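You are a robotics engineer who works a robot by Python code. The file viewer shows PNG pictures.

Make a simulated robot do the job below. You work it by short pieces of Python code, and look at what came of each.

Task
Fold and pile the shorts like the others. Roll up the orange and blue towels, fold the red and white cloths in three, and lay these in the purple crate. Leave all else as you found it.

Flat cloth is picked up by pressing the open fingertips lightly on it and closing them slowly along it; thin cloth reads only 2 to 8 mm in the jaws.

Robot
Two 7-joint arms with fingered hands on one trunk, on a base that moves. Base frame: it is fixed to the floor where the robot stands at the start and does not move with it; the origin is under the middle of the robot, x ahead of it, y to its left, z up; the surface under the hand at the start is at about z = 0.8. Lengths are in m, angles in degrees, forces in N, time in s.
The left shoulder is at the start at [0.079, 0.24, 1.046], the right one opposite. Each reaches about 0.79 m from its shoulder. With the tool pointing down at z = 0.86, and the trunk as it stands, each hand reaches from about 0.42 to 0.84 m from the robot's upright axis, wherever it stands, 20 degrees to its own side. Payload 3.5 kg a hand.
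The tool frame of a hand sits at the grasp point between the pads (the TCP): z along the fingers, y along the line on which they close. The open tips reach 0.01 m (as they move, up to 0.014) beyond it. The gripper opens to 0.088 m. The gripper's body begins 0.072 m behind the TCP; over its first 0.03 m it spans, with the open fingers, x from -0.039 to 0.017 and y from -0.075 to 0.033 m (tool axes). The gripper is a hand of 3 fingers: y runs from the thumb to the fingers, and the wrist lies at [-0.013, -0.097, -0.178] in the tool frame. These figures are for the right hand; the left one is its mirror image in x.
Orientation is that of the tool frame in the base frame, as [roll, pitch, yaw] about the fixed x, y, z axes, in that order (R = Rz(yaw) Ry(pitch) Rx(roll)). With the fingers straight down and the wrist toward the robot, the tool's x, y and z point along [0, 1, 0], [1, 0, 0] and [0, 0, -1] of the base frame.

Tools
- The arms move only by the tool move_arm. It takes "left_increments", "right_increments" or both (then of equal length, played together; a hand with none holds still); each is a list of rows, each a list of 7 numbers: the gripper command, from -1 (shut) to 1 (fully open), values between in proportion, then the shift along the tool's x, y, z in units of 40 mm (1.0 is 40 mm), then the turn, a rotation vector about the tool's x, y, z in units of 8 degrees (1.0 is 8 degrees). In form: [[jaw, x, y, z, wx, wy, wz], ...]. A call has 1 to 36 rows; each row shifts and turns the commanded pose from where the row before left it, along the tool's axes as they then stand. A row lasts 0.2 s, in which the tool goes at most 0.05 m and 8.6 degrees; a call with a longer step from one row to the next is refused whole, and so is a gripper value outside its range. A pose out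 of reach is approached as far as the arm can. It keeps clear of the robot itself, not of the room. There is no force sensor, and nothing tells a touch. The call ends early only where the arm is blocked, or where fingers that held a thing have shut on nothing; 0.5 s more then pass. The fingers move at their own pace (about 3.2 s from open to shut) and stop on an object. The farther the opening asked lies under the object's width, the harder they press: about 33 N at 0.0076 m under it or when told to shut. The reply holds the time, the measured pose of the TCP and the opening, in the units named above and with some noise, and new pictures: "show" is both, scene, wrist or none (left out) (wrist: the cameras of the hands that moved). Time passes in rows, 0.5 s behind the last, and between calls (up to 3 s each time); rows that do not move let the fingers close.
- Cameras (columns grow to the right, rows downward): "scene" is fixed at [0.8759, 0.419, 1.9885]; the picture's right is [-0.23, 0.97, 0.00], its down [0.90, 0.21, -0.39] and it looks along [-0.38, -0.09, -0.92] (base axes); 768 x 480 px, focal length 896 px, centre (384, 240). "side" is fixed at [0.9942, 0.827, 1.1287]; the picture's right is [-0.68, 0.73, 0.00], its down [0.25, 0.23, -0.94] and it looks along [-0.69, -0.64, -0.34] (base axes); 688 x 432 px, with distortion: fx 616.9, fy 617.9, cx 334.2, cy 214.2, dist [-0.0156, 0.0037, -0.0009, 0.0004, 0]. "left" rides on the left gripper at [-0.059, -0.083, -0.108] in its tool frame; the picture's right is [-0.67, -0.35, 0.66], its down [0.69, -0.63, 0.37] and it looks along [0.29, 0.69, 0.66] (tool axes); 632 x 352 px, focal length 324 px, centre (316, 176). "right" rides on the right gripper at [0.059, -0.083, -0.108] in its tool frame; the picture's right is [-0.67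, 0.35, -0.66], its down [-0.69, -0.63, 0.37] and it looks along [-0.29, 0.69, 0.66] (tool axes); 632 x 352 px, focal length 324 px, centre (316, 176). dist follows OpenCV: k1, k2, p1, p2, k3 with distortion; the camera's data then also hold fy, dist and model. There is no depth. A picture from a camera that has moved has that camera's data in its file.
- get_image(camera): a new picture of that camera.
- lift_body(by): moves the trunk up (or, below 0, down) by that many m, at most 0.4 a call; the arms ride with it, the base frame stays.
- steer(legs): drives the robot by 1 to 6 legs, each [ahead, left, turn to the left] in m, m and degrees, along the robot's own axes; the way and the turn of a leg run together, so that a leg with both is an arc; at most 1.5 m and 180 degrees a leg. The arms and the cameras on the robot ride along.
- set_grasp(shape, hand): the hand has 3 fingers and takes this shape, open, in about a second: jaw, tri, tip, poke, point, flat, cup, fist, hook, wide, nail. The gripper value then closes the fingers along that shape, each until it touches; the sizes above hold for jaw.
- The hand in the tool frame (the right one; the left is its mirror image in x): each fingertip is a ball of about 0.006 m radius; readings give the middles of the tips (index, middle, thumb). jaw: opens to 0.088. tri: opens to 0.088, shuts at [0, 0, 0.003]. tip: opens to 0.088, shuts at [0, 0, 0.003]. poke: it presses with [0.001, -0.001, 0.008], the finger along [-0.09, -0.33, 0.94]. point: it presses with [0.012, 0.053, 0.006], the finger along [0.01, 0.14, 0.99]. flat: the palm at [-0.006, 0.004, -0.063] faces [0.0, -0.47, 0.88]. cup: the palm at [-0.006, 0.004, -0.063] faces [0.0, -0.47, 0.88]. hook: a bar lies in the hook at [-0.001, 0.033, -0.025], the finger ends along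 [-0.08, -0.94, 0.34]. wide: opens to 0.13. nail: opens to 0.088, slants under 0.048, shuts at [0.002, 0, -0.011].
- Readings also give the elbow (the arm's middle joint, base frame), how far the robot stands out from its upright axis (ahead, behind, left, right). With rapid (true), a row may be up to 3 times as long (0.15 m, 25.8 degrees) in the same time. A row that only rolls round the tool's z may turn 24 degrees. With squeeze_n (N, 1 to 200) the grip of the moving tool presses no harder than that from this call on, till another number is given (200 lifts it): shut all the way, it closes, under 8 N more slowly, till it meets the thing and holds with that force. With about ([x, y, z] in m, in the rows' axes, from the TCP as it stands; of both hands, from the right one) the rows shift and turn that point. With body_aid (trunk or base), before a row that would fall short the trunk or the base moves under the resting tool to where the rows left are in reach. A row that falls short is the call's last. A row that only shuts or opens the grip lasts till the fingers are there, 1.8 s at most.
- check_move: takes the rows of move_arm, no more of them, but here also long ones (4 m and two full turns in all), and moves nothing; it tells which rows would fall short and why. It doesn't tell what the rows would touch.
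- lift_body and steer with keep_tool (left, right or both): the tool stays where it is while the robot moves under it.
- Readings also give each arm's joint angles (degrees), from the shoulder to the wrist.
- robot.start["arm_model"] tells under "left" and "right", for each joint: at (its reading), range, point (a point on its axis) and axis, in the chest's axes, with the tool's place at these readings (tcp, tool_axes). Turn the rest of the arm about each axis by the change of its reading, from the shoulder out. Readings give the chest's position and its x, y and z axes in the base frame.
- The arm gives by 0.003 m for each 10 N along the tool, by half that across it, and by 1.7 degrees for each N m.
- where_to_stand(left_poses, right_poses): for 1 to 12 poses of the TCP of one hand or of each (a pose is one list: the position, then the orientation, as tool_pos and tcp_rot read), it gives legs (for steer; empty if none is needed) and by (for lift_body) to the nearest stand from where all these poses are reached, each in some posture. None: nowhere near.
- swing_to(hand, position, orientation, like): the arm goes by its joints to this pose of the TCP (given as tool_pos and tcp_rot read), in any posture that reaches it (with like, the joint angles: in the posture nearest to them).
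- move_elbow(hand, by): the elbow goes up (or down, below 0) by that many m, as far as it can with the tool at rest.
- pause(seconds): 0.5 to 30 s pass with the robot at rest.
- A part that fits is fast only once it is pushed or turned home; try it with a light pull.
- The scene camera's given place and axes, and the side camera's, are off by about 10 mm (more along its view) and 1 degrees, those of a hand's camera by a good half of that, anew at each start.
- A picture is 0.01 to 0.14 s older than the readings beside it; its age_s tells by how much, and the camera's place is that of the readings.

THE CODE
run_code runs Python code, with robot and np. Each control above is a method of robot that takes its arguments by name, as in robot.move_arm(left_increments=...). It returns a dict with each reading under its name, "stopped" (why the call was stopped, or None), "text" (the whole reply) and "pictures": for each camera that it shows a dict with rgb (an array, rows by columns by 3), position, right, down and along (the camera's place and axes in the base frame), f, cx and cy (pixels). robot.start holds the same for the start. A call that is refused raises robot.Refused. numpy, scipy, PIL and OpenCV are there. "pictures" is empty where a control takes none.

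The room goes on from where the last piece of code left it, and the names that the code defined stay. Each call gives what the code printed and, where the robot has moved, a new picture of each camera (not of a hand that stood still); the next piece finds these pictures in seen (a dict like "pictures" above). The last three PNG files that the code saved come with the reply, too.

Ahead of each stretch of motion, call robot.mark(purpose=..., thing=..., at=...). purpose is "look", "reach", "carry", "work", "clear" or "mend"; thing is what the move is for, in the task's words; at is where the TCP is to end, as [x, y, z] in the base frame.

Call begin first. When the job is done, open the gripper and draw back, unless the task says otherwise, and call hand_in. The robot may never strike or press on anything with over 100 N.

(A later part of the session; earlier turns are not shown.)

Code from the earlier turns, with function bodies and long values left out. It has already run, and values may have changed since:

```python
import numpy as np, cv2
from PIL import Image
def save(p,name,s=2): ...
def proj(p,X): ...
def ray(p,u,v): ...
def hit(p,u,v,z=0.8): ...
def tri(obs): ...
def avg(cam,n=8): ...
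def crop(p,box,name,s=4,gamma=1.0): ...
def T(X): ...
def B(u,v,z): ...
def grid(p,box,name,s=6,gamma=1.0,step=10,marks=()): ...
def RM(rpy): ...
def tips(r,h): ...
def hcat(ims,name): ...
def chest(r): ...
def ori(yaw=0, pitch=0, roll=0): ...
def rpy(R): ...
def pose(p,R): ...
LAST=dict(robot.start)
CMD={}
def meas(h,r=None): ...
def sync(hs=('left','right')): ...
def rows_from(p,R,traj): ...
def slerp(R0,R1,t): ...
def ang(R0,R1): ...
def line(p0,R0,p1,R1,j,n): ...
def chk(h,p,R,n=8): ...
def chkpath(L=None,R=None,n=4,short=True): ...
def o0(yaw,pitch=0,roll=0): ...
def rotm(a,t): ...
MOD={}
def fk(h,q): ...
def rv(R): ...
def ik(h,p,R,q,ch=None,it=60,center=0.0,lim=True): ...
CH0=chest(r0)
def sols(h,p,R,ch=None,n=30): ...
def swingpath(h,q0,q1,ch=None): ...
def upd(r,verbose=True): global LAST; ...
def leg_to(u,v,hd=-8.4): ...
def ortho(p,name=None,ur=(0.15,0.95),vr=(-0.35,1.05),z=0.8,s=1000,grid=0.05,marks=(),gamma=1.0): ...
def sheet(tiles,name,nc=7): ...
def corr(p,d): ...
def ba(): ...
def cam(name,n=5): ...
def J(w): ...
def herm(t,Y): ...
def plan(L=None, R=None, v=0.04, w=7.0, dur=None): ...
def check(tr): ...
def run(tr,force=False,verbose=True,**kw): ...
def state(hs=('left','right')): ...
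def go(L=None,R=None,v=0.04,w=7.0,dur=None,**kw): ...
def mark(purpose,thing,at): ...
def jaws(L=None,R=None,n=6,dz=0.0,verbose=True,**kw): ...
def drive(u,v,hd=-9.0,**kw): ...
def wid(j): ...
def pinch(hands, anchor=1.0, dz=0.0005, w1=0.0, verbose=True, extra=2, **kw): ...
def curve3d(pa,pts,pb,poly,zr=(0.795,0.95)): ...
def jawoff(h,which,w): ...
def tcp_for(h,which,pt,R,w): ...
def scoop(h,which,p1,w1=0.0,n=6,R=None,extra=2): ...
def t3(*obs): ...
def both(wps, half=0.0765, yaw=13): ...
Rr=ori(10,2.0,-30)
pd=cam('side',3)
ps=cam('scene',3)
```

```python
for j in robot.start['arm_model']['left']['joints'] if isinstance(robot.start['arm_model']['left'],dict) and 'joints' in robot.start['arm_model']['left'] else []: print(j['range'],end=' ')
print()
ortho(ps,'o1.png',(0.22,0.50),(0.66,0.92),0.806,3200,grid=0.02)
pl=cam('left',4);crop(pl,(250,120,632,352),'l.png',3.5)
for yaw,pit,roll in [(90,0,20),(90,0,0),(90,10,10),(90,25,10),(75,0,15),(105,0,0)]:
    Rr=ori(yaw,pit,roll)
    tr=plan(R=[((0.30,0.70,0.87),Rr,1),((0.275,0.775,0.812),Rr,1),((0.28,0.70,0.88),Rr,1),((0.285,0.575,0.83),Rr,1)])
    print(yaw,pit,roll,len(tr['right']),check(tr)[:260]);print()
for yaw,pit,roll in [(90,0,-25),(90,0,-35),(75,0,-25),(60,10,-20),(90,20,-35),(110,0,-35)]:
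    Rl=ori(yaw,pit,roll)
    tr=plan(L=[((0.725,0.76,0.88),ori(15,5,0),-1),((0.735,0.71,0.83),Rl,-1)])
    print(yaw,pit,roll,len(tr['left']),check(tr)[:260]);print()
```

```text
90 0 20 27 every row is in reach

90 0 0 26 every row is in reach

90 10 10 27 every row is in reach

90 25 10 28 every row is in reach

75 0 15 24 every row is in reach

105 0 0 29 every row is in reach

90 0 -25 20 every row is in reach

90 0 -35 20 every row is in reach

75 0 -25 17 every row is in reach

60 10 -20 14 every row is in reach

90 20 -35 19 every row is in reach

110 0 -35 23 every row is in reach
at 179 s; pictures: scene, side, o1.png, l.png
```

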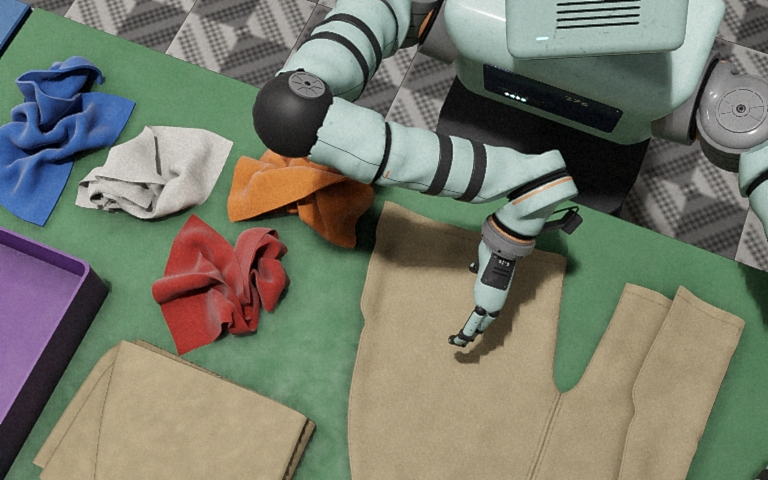

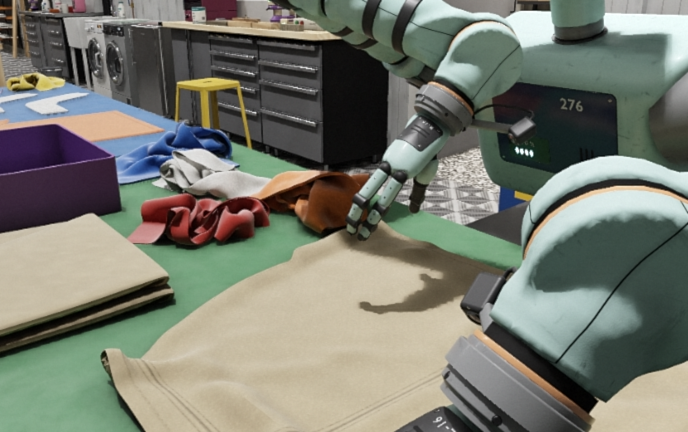

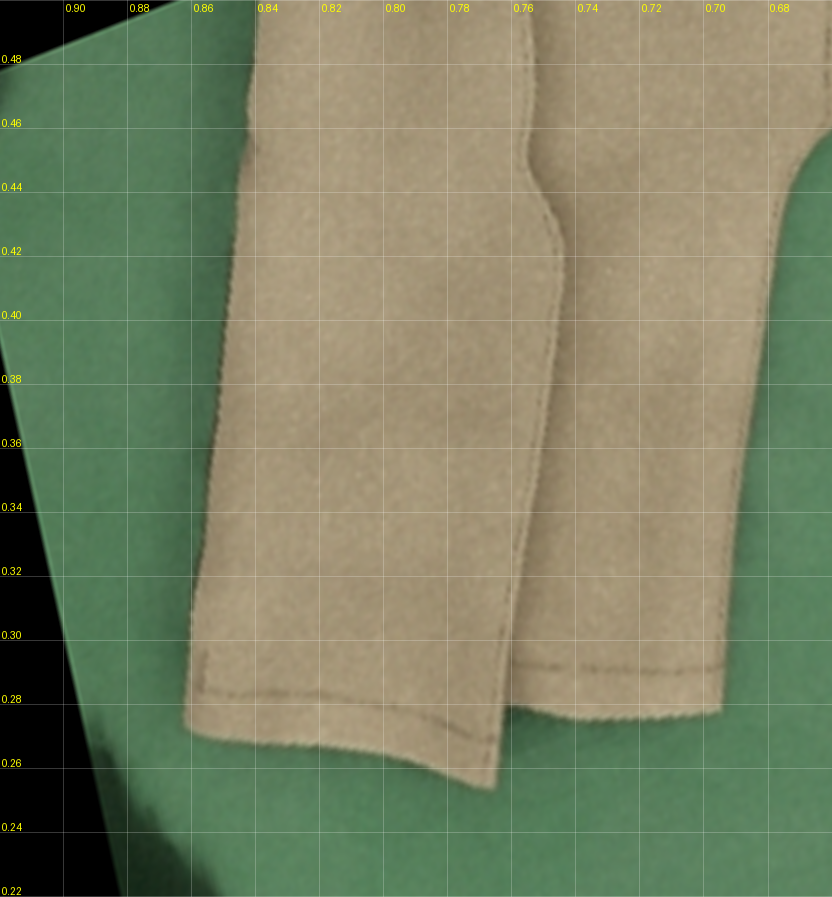

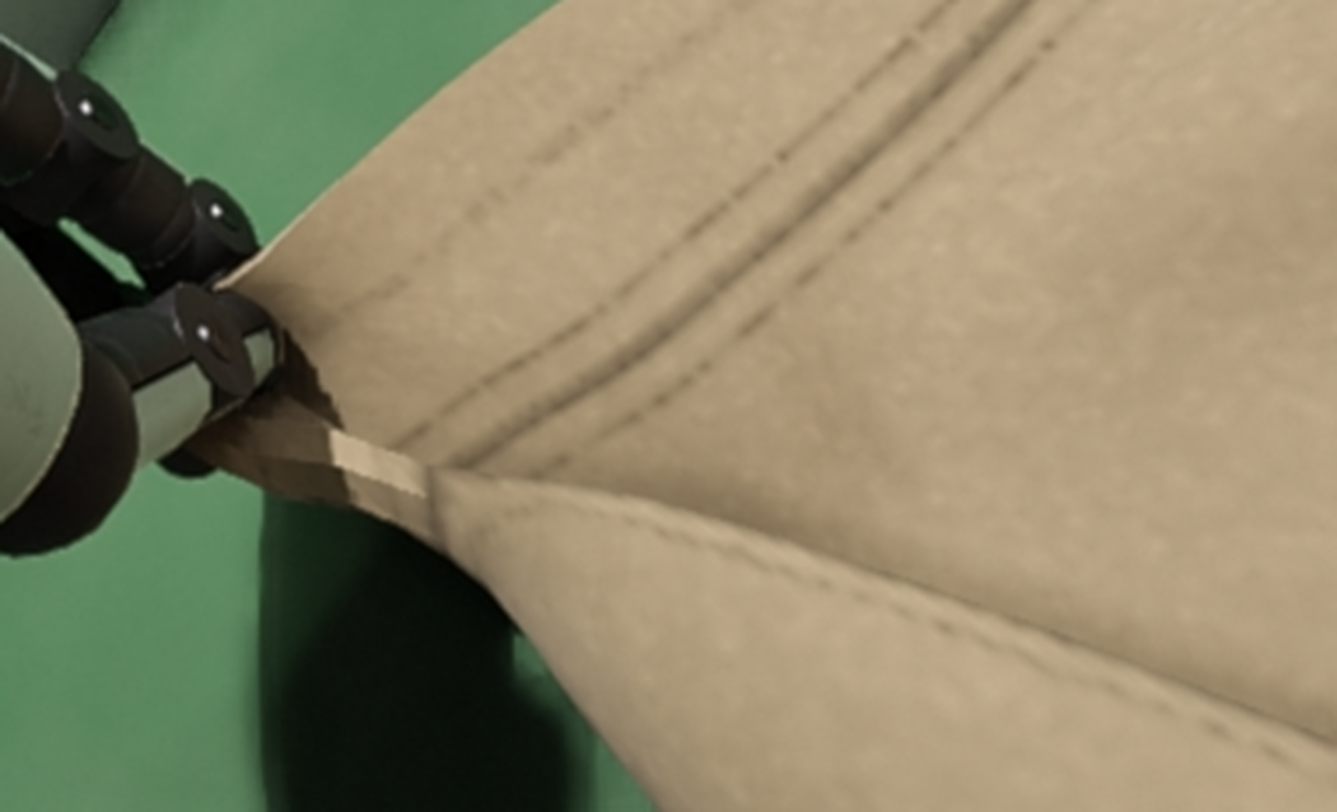

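```python
mark('reach','shorts',(0.272,0.762,0.835))
Rr=ori(90,5,12)
go(R=[((0.31,0.70,0.875),ori(75,3,5),J(0.05)),((0.274,0.755,0.838),Rr,J(0.045))],v=0.04,w=8)
pr=cam('right',4);ps=cam('scene',3);pd=cam('side',3)
grid(pr,(160,40,560,340),'r.png',3.2,1.0,20)
```

```text
t 182.2 base [-0.0235  0.5079] -9.3 chest [0.047  0.51   1.0113]
  right [0.2741 0.7556 0.8382] err mm [0.1 0.6 0.2] 0.1 deg w 0.0445 tipz [0.8325 0.8303 0.8277] q [95, 4, -62, 98, 92, -74, 42] el [0.38 0.37 0.93]
at 182 s; pictures: scene, right, side, r.png
```

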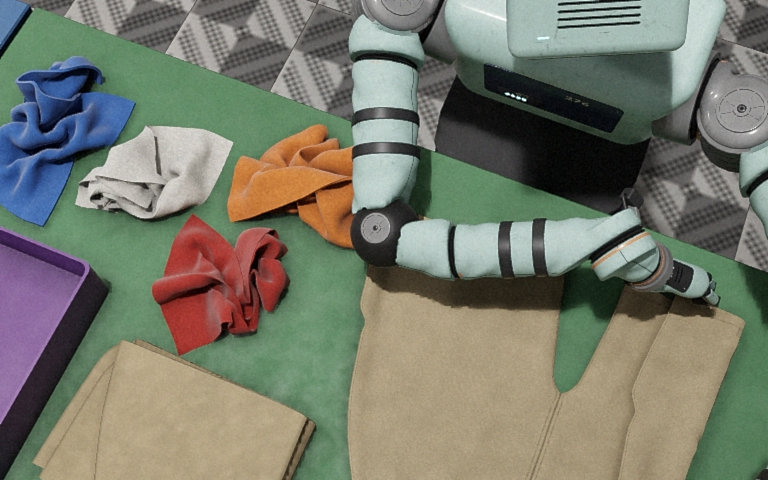

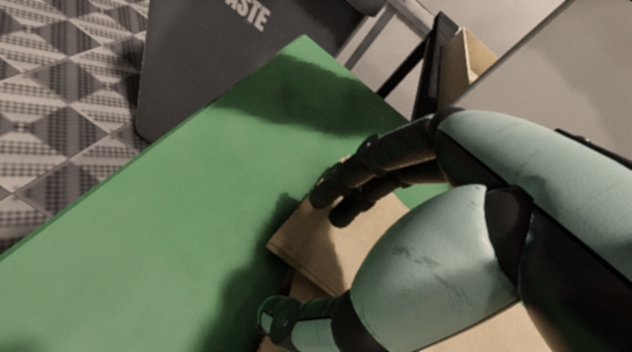

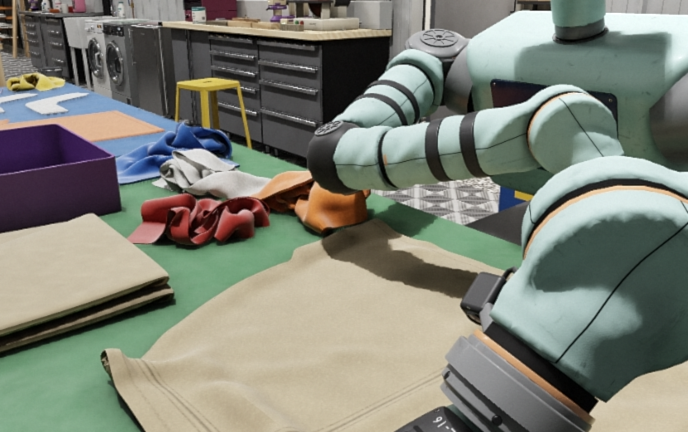

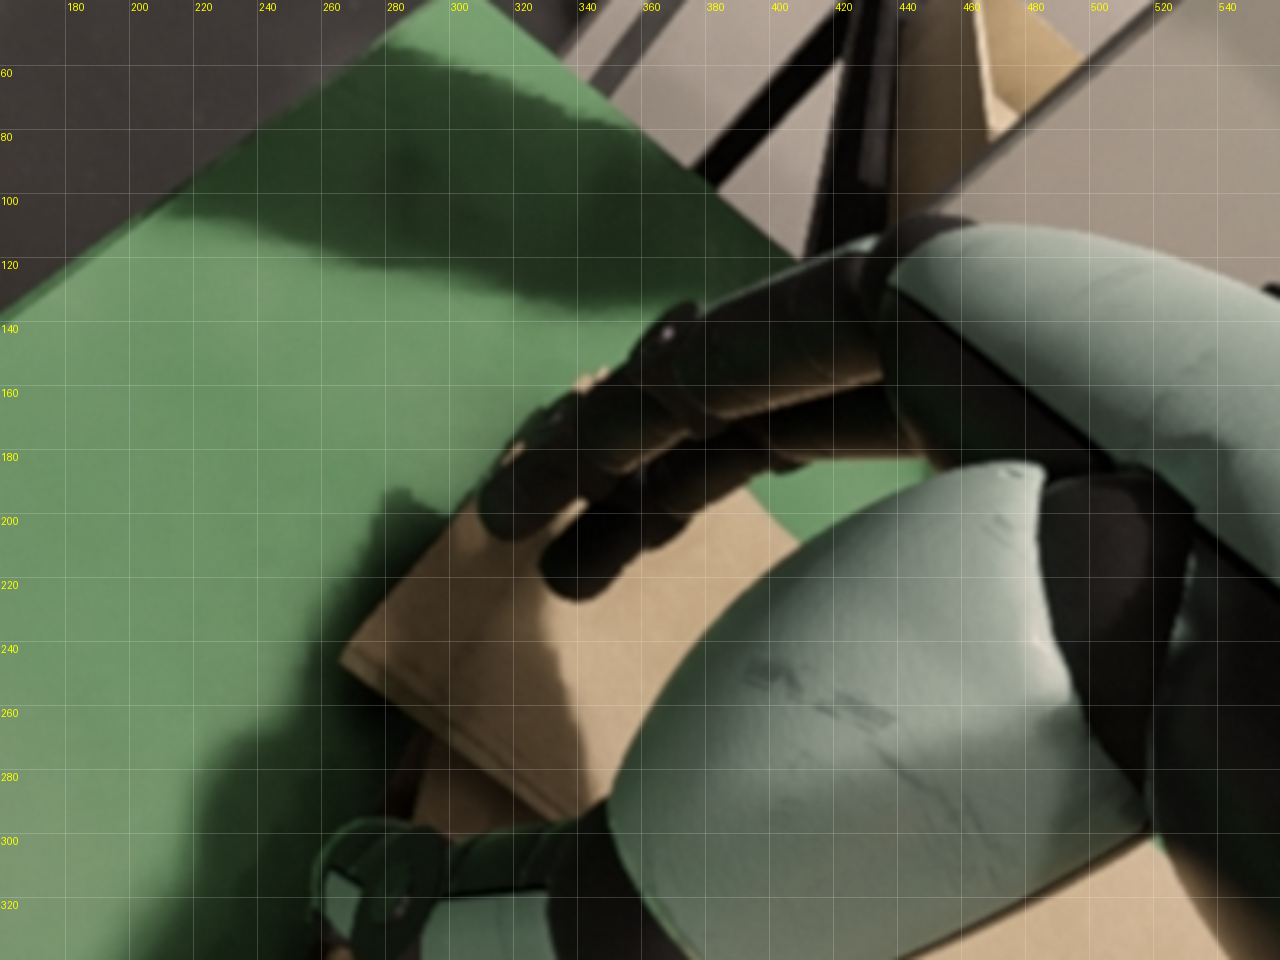

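```python
c=proj(ps,np.array([B(0.253,0.7645,0.806)]))[0]
t3((ps,*c),(pr,265.5,246))
poly=proj(ps,np.array([B(u,v,0.806) for u,v in [(0.253,0.7645),(0.28,0.762),(0.32,0.758),(0.36,0.751)]]))
curve3d(pr,[(280,258),(296,269),(315,283),(335,297)],ps,poly,zr=(0.795,0.84))
poly=proj(ps,np.array([B(u,v,0.806) for u,v in [(0.253,0.7645),(0.257,0.78),(0.264,0.80),(0.267,0.83),(0.27,0.86)]]))
curve3d(pr,[(278,227),(292,210),(306,194)],ps,poly,zr=(0.795,0.84))
poly=proj(ps,np.array([B(u,v,0.806) for u,v in [(0.277,0.695),(0.275,0.735),(0.279,0.762)]]))
curve3d(pr,[(289,292),(292,280)],ps,poly,zr=(0.795,0.84))
```

```text
[0.2605 0.7606 0.8196] [[-1.1, 0.4], [0.1, -3.6]]
(280, 258) [0.2711 0.7618 0.814 ] 0.2
(296, 269) [0.2801 0.7608 0.8155] 0.1
(315, 283) [0.291  0.7593 0.817 ] 0.0
(335, 297) [0.302  0.7578 0.819 ] 0.1
(278, 227) [0.262  0.7715 0.82  ] 0.1
(292, 210) [0.2652 0.7905 0.8145] 0.0
(306, 194) [0.2682 0.8077 0.8135] 0.1
(289, 292) [0.2815 0.7492 0.815 ] 0.2
(292, 280) [0.2814 0.7566 0.8125] 0.1
at 182 s; pictures: none, as the robot has not moved
```

```python
print(T(hit(pr,289,292,0.803)),T(hit(pr,265.5,246,0.812)),T(hit(pr,296,269,0.812)))
Rr=ori(90,20,8)
p0=tcp_for('right','thumb',(0.281,0.742,0.8108),Rr,0.04)
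mark('reach','shorts',tuple(tcp_for('right','thumb',(0.281,0.780,0.8108),Rr,0.0)))
go(R=[(p0,Rr,J(0.04))],v=0.015,w=6)
pr=cam('right',4);grid(pr,(160,80,560,352),'r.png',3.2,1.0,20)
```

```text
[0.2854 0.7561 0.803 ] [0.2626 0.7642 0.812 ] [0.2812 0.7631 0.812 ]
t 183.6 base [-0.0235  0.508 ] -9.3 chest [0.0469 0.5098 1.0113]
  right [0.282  0.7666 0.8222] err mm [0.7 1.  0.2] 0.2 deg w 0.0397 tipz [0.8231 0.8215 0.8049] q [82, 5, -62, 104, 73, -62, 34] el [0.36 0.34 0.87]
at 184 s; pictures: scene, right, side, r.png
```

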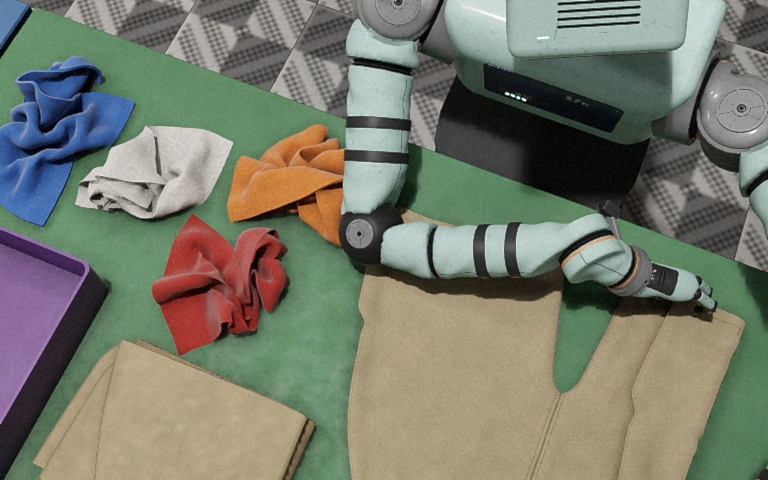

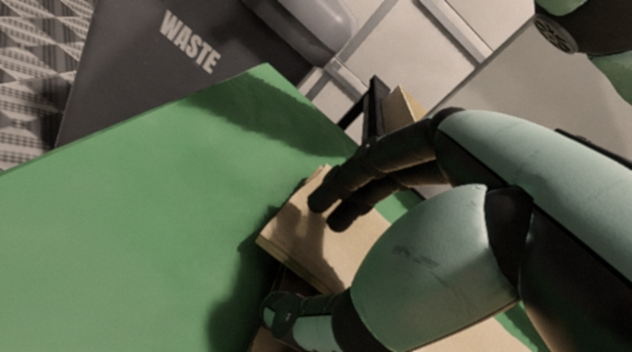

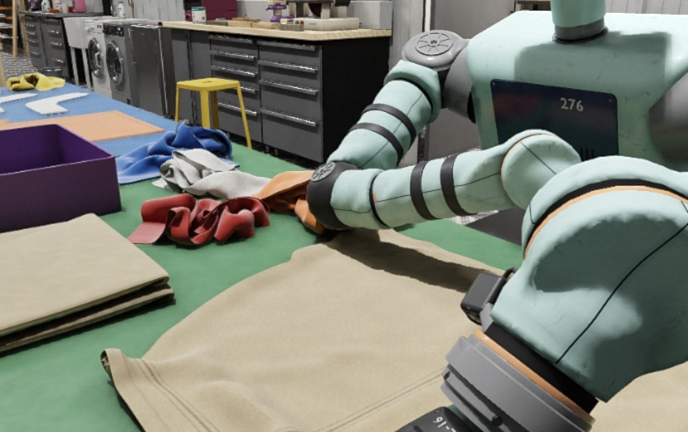

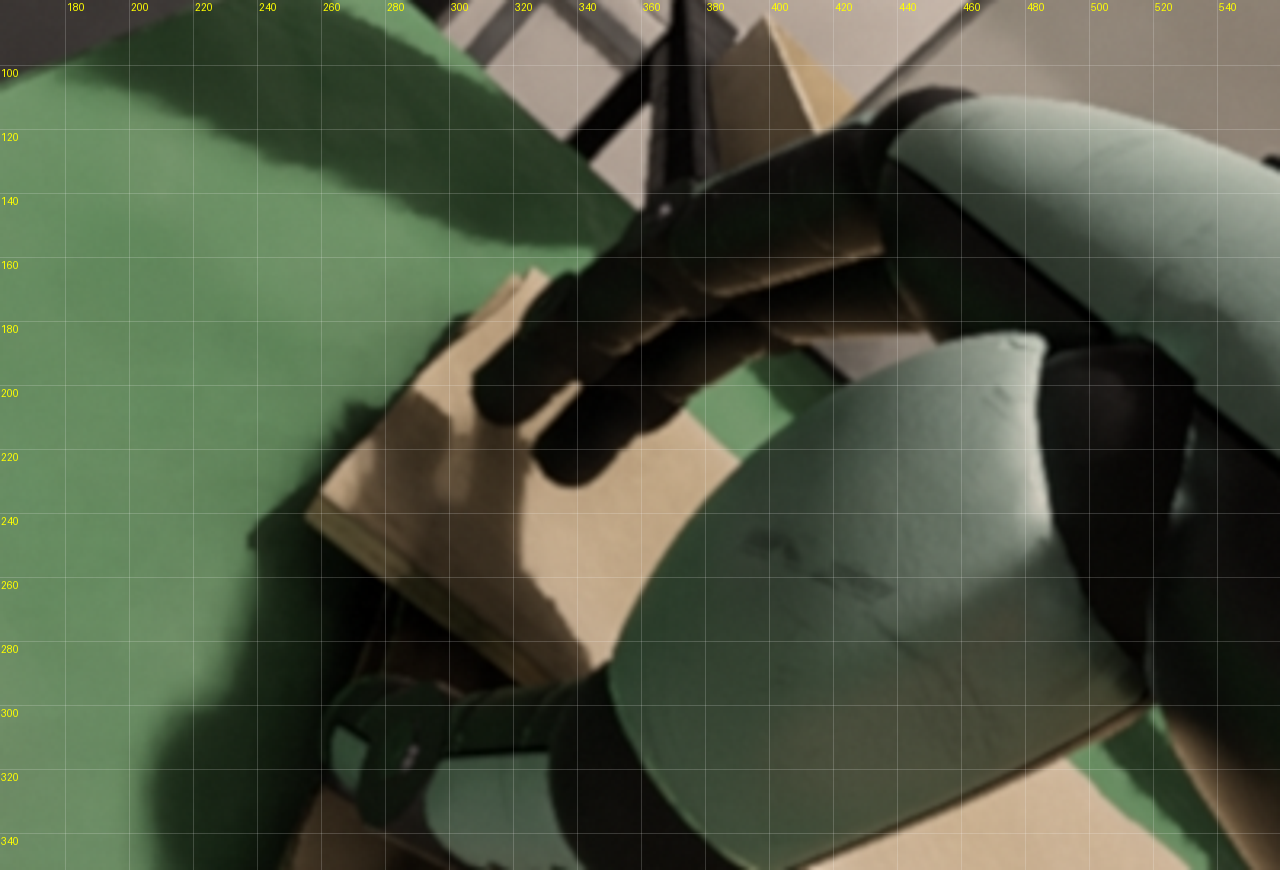

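```python
r=robot.move_elbow(hand='right',by=0.14);upd(r,False);state(('right',))
run({'right':scoop('right','thumb',(0.281,0.779,0.8112),0.0,n=8,extra=2)},force=True)
pr=cam('right',4);grid(pr,(160,80,560,352),'r.png',3.2,1.0,20)
```

```text
t 184.8 base [-0.0235  0.508 ] -9.3 chest [0.0471 0.5099 1.0115]
  right [0.2825 0.7668 0.8224] err mm [1.2 1.2 0.4] 0.2 deg w 0.0394 tipz [0.8233 0.8217 0.8055] q [108, 14, -83, 104, 65, -32, 51] el [0.4  0.34 1.  ]
t 188.0 base [-0.0235  0.508 ] -9.3 chest [0.047  0.51   1.0115]
  right [0.2815 0.7841 0.816 ] err mm [0.1 0.3 0.4] 0.3 deg w 0.0 tipz [0.808  0.8065 0.8053] q [108, 10, -84, 100, 65, -31, 49] el [0.39 0.36 1.  ]
at 188 s; pictures: scene, right, side, r.png
```

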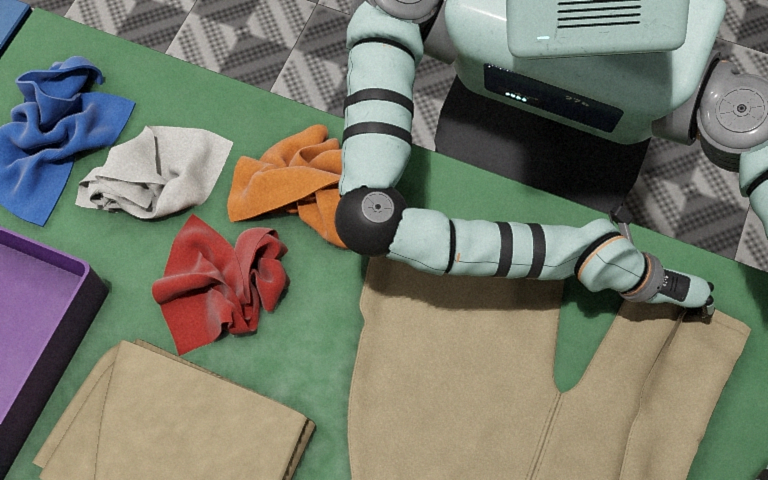

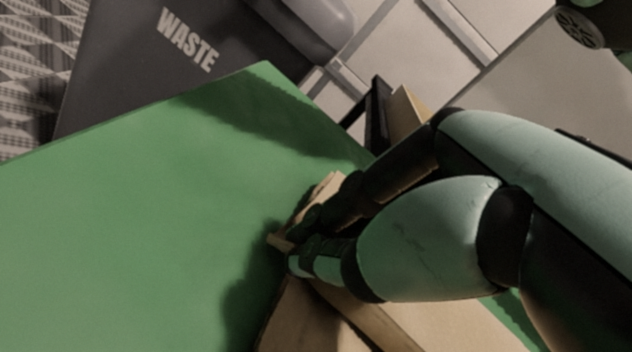

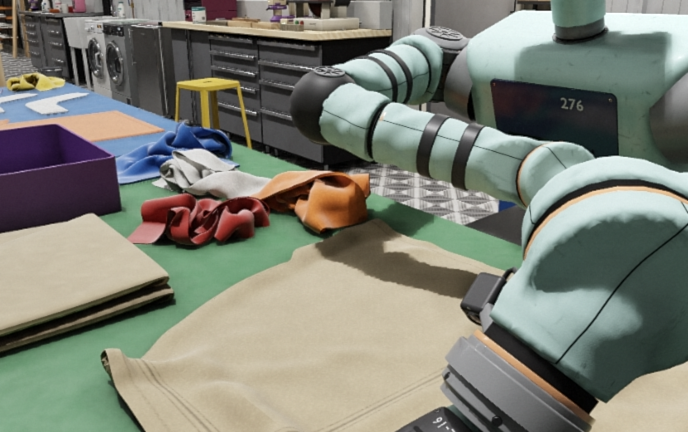

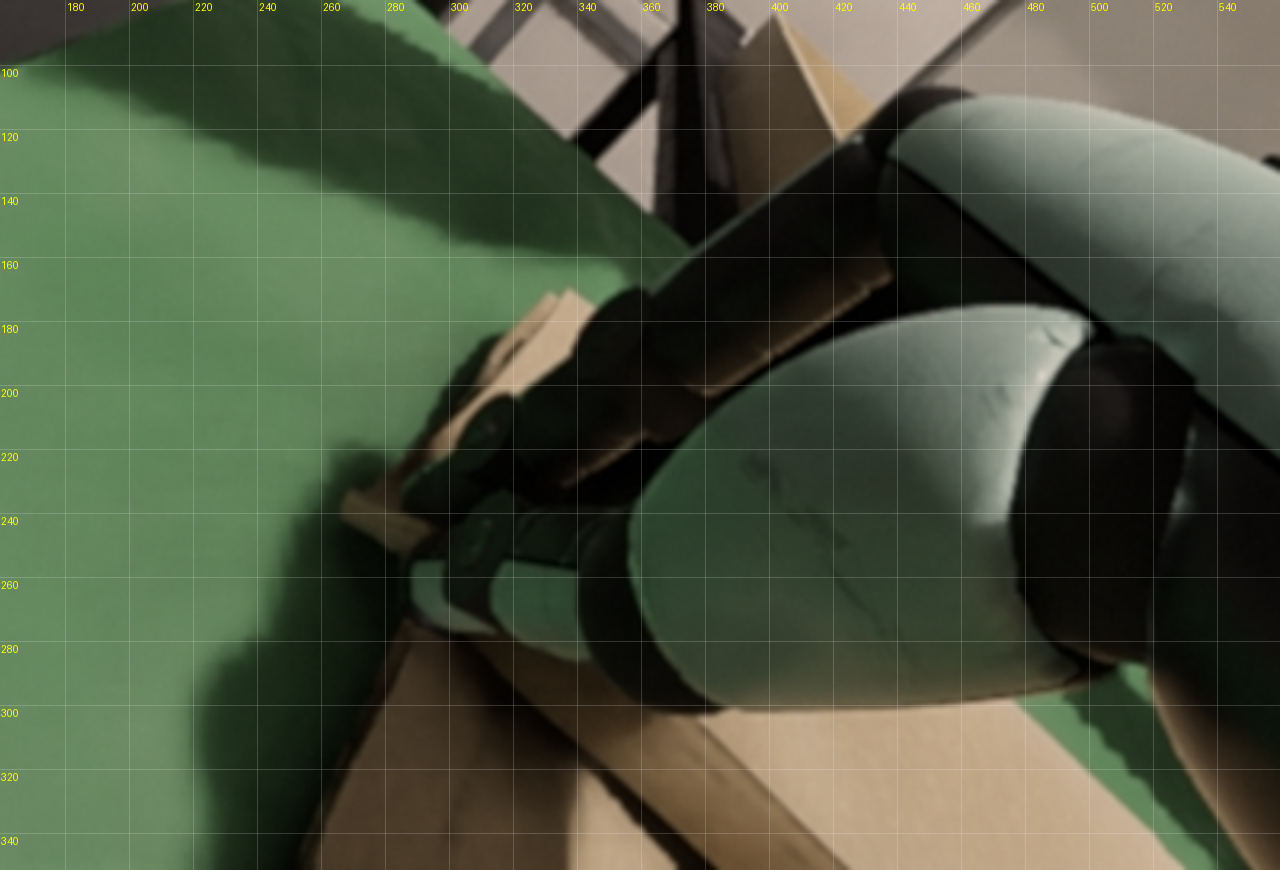

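```python
print([k for k in LAST.keys()])
print(MOD['left'][5].tolist())
def chest(r=None):
    r=r or LAST
    ks=[k for k in r if k.startswith('chest')]
    c=np.array(r['chest position']);ax=[k for k in ks if k!='chest position']
    C=np.array([r[k] for k in ax]).reshape(3,3).T
    return c,C
print(chest(),CH0)
def pred(tr,q0=None,ch=None,show=True,center=0.0):
    out={}
    for h,x in tr.items():
        q=np.array((q0 or {}).get(h,LAST[h+'_joint angles']),float);E=[];er=[]
        for p,Q,j in x:
            q,e,el,m=ik(h,p,Q,q,ch or chest(),it=20,center=center);E.append(T(el));er.append(e)
        E=np.array(E);out[h]=q
        if show:print(' pred',h,'q',q.round().astype(int).tolist(),'el end',E[-1].round(2),'min z %.2f'%E[:,2].min(),'v %.2f..%.2f'%(E[:,1].min(),E[:,1].max()),'err %.4f'%max(er))
    return out
# test on the logged move
sv=dict(CMD);CMD['right']=(B(0.42,0.50,0.89),ori(10,0,-20))
t1=plan(R=[((0.31,0.70,0.875),ori(75,3,5),1),((0.274,0.755,0.838),ori(90,5,12),1)]);o=pred(t1,{'right':[133,36,-89,123,114,-116,136]})
CMD['right']=(B(0.274,0.755,0.838),ori(90,5,12))
t1=plan(R=[((0.282,0.766,0.822),ori(90,20,8),1)]);pred(t1,{'right':[95,4,-62,98,92,-74,42]})
CMD.update(sv)
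tr=plan(L=[((0.729,0.80,0.87),ori(10,3,-5),-1),((0.727,0.775,0.895),ori(55,0,-18),-1)],R=[((0.283,0.765,0.865),ori(90,20,5),-1),((0.288,0.715,0.95),ori(90,15,0),-1)],v=0.03)
print(check(tr),len(tr['left']));pred(tr)
```

```text
['stopped', 'text', 'clock', 'left_tool_pos', 'left_tcp_rot', 'left_width', 'left_shape', 'left_fingertips', 'left_joint angles', 'left_elbow', 'right_tool_pos', 'right_tcp_rot', 'right_width', 'right_shape', 'right_fingertips', 'right_joint angles', 'right_elbow', "right joints allow a turn about the tool's z of", 'trunk travel left (down, up)', 'robot x, y, heading', 'stands out', 'chest position', 'chest axes', 'pictures']
[[-66.0, 170.0], [-23.0, 147.0], [-147.0, 147.0], [2.0, 144.0], [-164.0, 164.0], [-164.0, 164.0], [-172.0, 172.0]]
(array([0.121 , 0.4977, 1.0115]), array([[ 0.9335,  0.1606,  0.3205],
       [-0.1525,  0.987 , -0.0505],
       [-0.3244, -0.0017,  0.9459]])) (array([0.0528, 0.0019, 1.0504]), array([[ 9.636e-01,  0.000e+00,  2.673e-01],
       [-5.000e-04,  1.000e+00,  1.700e-03],
       [-2.673e-01, -1.800e-03,  9.636e-01]]))
 pred right q [95, 4, -62, 97, 92, -74, 41] el end [0.38 0.37 0.93] min z 0.93 v 0.27..0.37 err 0.0023
 pred right q [82, 5, -62, 103, 73, -62, 33] el end [0.36 0.34 0.87] min z 0.87 v 0.34..0.37 err 0.0023
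every row is in reach 13
 pred left q [108, 59, -83, 73, 89, -90, 131] el end [0.37 0.89 1.07] min z 1.02 v 0.89..0.93 err 0.0023
 pred right q [128, 28, -77, 115, 88, -42, 52] el end [0.39 0.3  1.13] min z 1.00 v 0.30..0.36 err 0.0023
at 188 s; pictures: scene, side
```

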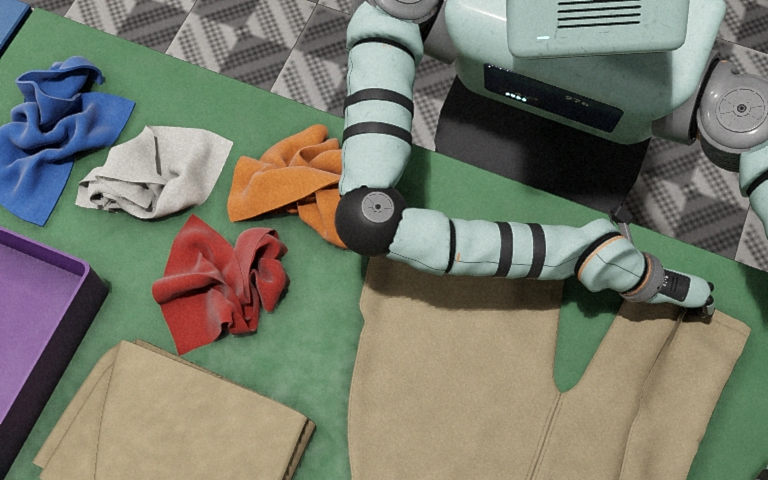

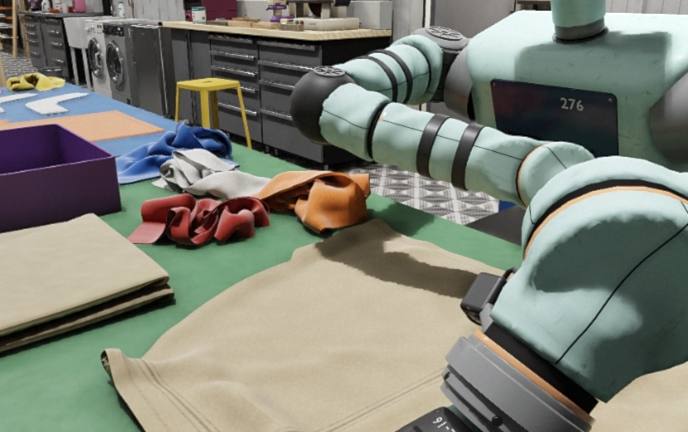

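```python
def elbows(tr):
    out={}
    for h,x in tr.items():
        q=np.array(LAST[h+'_joint angles'],float);E=[]
        for p,Q,j in x:
            q,e,el,m=ik(h,p,Q,q,chest(),it=20);E.append(T(el))
        out[h]=np.array(E)
    return out
_run0=run
def run(tr,force=False,verbose=True,zmin=0.92,**kw):
    for h,E in elbows(tr).items():
        if E[:,2].min()<zmin and (E[:,0][E[:,2]<zmin]>0.10).any(): print('NOT RUN: low elbow',h,E[E[:,2].argmin()].round(2));return None
        if h=='left' and ((E[:,1]>0.94)&(E[:,0]>0.27)).any(): print('NOT RUN: elbow at panel',E[E[:,1].argmax()].round(2));return None
    return _run0(tr,force,verbose,**kw)
mark('work','shorts',(0.288,0.715,0.95))
run(tr)
ps=cam('scene',3);pd=cam('side',3);pr=cam('right',2);pl=cam('left',2)
```

```text
t 190.9 base [-0.0235  0.508 ] -9.3 chest [0.0478 0.5095 1.01  ]
  left [0.7278 0.775  0.8959] err mm [0.8 0.  0.9] 0.3 deg w 0.0 tipz [0.8868 0.8882 0.8918] q [109, 60, -82, 74, 89, -91, 131] el [0.37 0.89 1.07]
  right [0.2879 0.7157 0.9502] err mm [-0.1  0.7  0.2] 0.4 deg w 0.0 tipz [0.9411 0.9416 0.9403] q [129, 28, -77, 115, 89, -41, 52] el [0.38 0.3  1.14]
at 191 s; pictures: scene, right, left, side
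```

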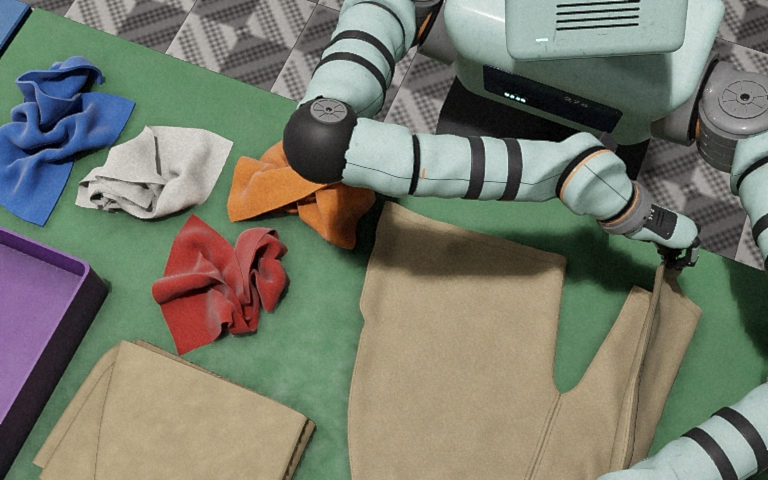

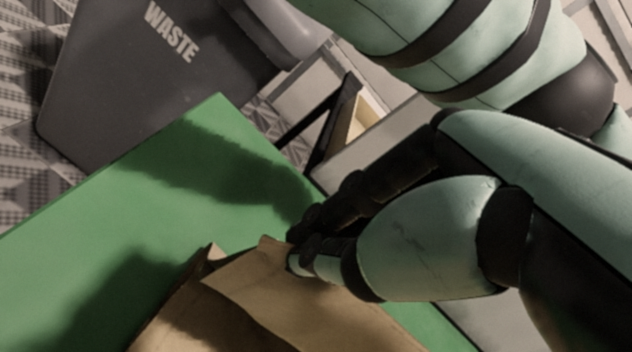

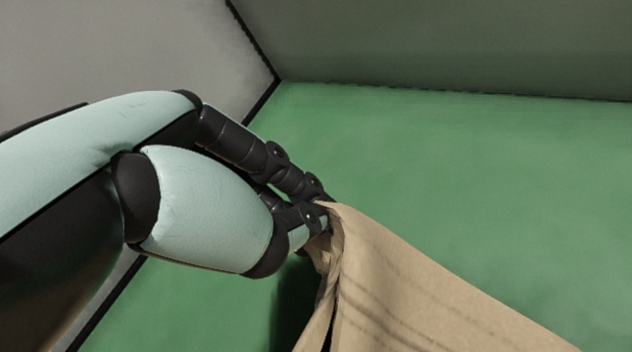

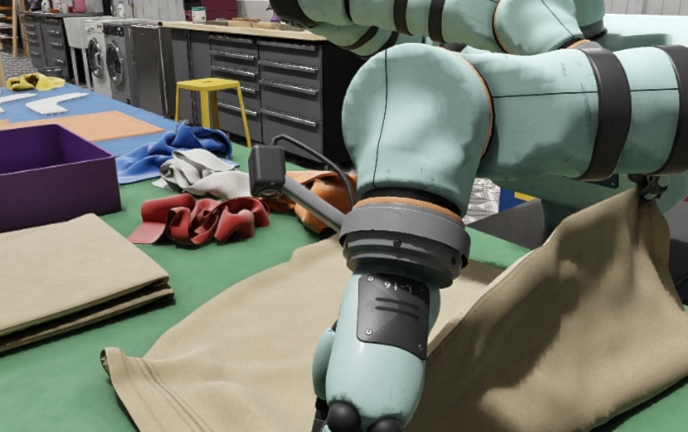

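```python
mark('work','shorts',(0.288,0.475,0.95))
drive(-0.0235,0.268,-9.3)
ps=cam('scene',3);pd=cam('side',3);pr=cam('right',2);pl=cam('left',2)
hcat([Image.fromarray(pl['rgb'].astype(np.uint8)),Image.fromarray(pr['rgb'].astype(np.uint8))],'w.png')
```

```text
t 193.7 base [-0.0252  0.2694] -9.6 chest [0.0469 0.269  1.0099]
  left [0.7279 0.5311 0.8958] err mm [0. 0. 0.] 0.0 deg w 0.0 tipz [0.8867 0.8881 0.8917] q [109, 60, -82, 74, 89, -91, 132] el [0.37 0.64 1.07]
  right [0.288  0.4744 0.95  ] err mm [0. 0. 0.] 0.0 deg w 0.0 tipz [0.9409 0.9414 0.9401] q [129, 28, -77, 115, 89, -41, 52] el [0.38 0.06 1.14]
at 194 s; pictures: scene, right, left, side, w.png
```

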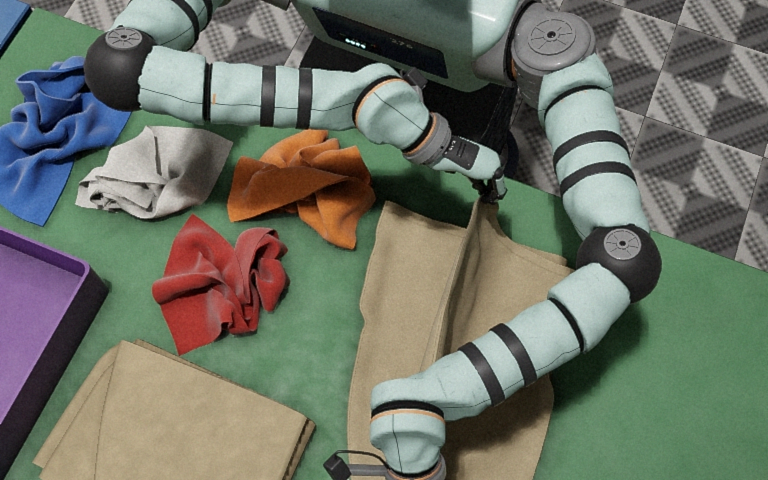

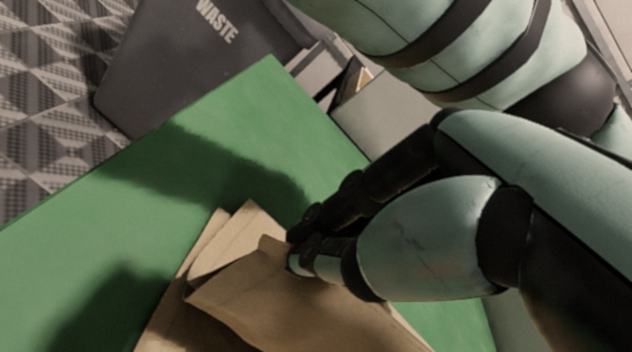

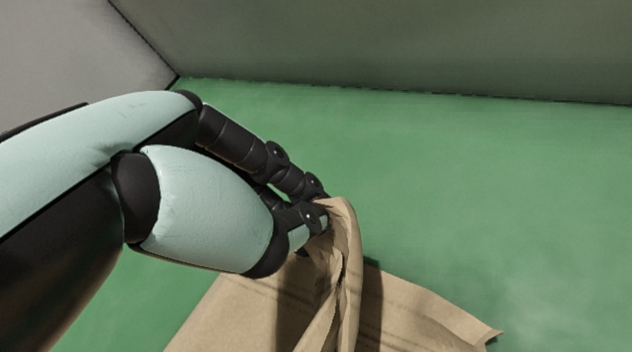

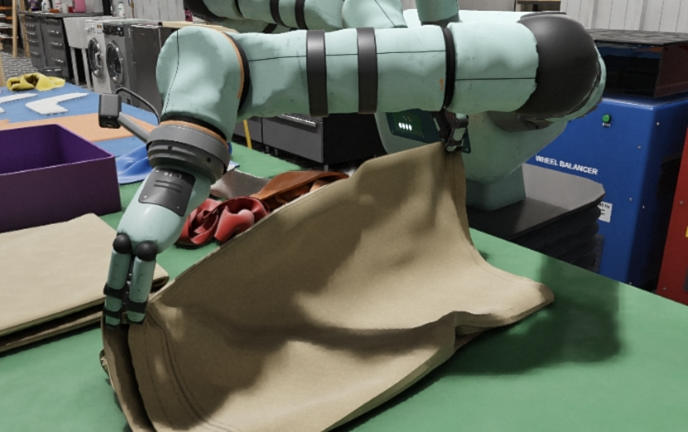

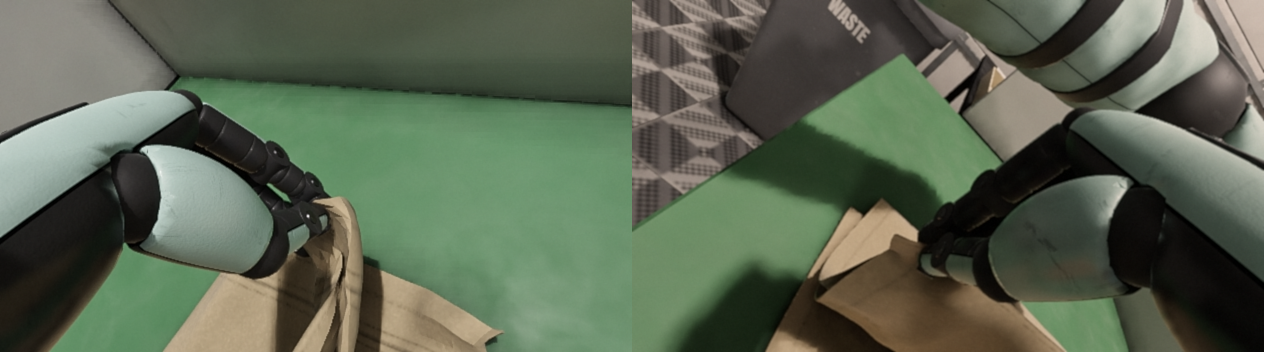

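```python
grid(pl,(200,150,560,352),'l.png',3.6,1.0,20)
grid(pd,(60,120,600,432),'s.png',2.5,1.0,20)
ortho(ps,'o1.png',(0.2,0.70),(0.28,0.76),0.805,1800,grid=0.02)
for z in (0.803,0.815,0.825): print(T(hit(pl,503,333,z)),T(hit(pl,365,258,z)),T(hit(pl,225,270,z)))
```

```text
[0.7371 0.4613 0.803 ] [0.7453 0.5485 0.803 ] [0.6903 0.6565 0.803 ]
[0.7348 0.4607 0.815 ] [0.7426 0.5428 0.815 ] [0.6908 0.6445 0.815 ]
[0.733  0.4602 0.825 ] [0.7403 0.5381 0.825 ] [0.6912 0.6346 0.825 ]
at 194 s; pictures: l.png, s.png, o1.png
```

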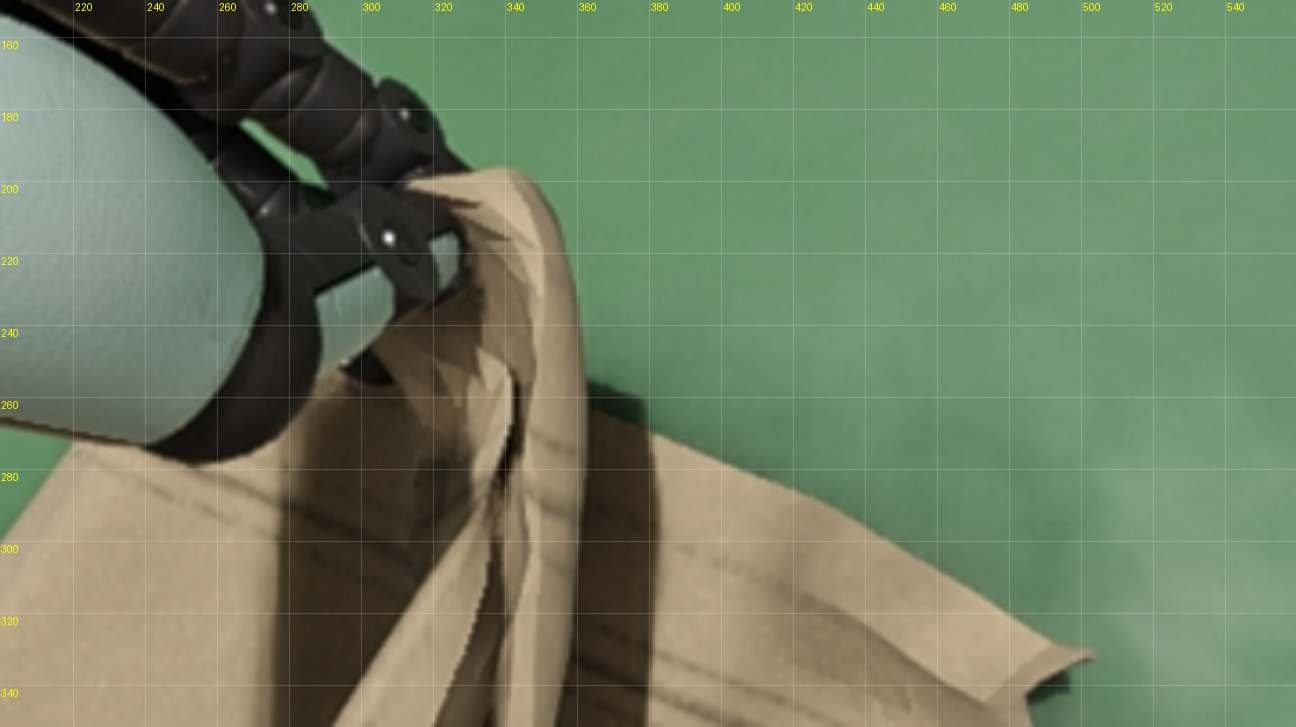

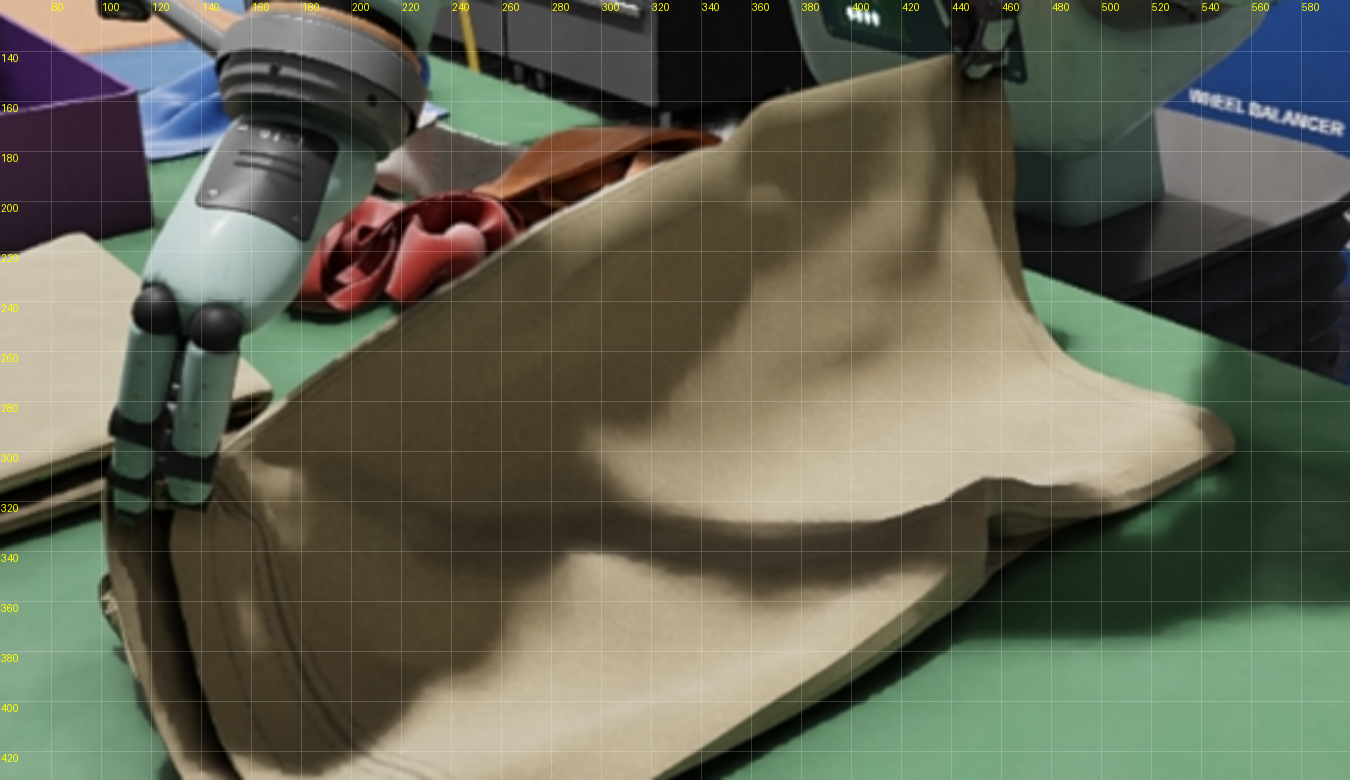

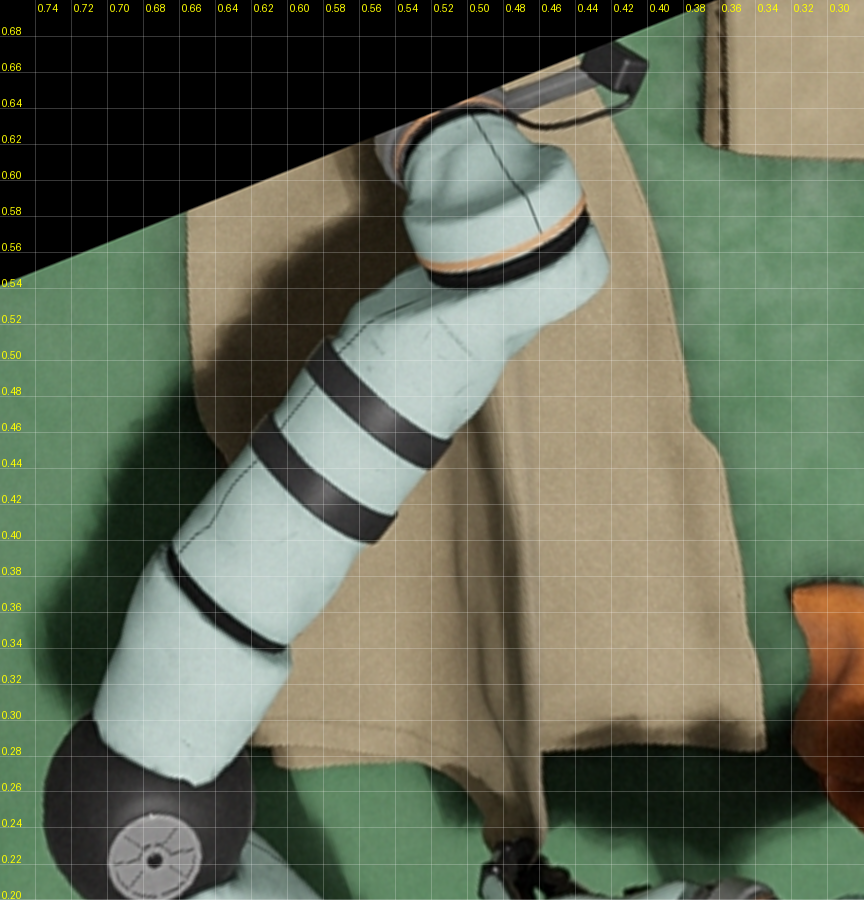

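```python
tr=plan(L=[((0.730,0.503,0.882),ori(68,3,-22),-1),((0.732,0.479,0.852),ori(78,8,-28),-1),((0.733,0.468,0.826),ori(80,12,-30),-1)],
        R=[((0.294,0.415,0.935),ori(90,15,0),-1),((0.298,0.367,0.88),ori(90,18,3),-1),((0.300,0.347,0.826),ori(90,20,5),-1)],v=0.025)
print(check(tr),len(tr['left']));pred(tr)
mark('work','shorts',(0.300,0.347,0.826))
run(tr)
ps=cam('scene',3);pd=cam('side',3);pr=cam('right',2);pl=cam('left',2)
ortho(ps,'o1.png',(0.2,0.70),(0.28,0.76),0.805,1800,grid=0.02)
```

```text
every row is in reach 9
 pred left q [94, 37, -67, 66, 67, -121, 172] el end [0.4  0.56 0.96] min z 0.96 v 0.56..0.64 err 0.0221
 pred right q [100, 48, -84, 134, 65, -31, 42] el end [ 0.38 -0.08  1.01] min z 1.01 v -0.08..0.05 err 0.0024
t 197.0 base [-0.0251  0.2695] -9.6 chest [0.0471 0.2678 1.0095]
  left [0.7329 0.4675 0.8267] err mm [-0.1 -0.5  0.7] 0.1 deg w 0.0 tipz [0.8215 0.8171 0.8234] q [90, 36, -60, 67, 63, -125, 173] el [0.4  0.56 0.95]
  right [0.3001 0.3467 0.8264] err mm [ 0.1 -0.3  0.4] 0.2 deg w 0.0 tipz [0.8181 0.8173 0.8163] q [100, 48, -83, 135, 66, -32, 42] el [ 0.38 -0.08  1.01]
at 197 s; pictures: scene, right, left, side, o1.png
```

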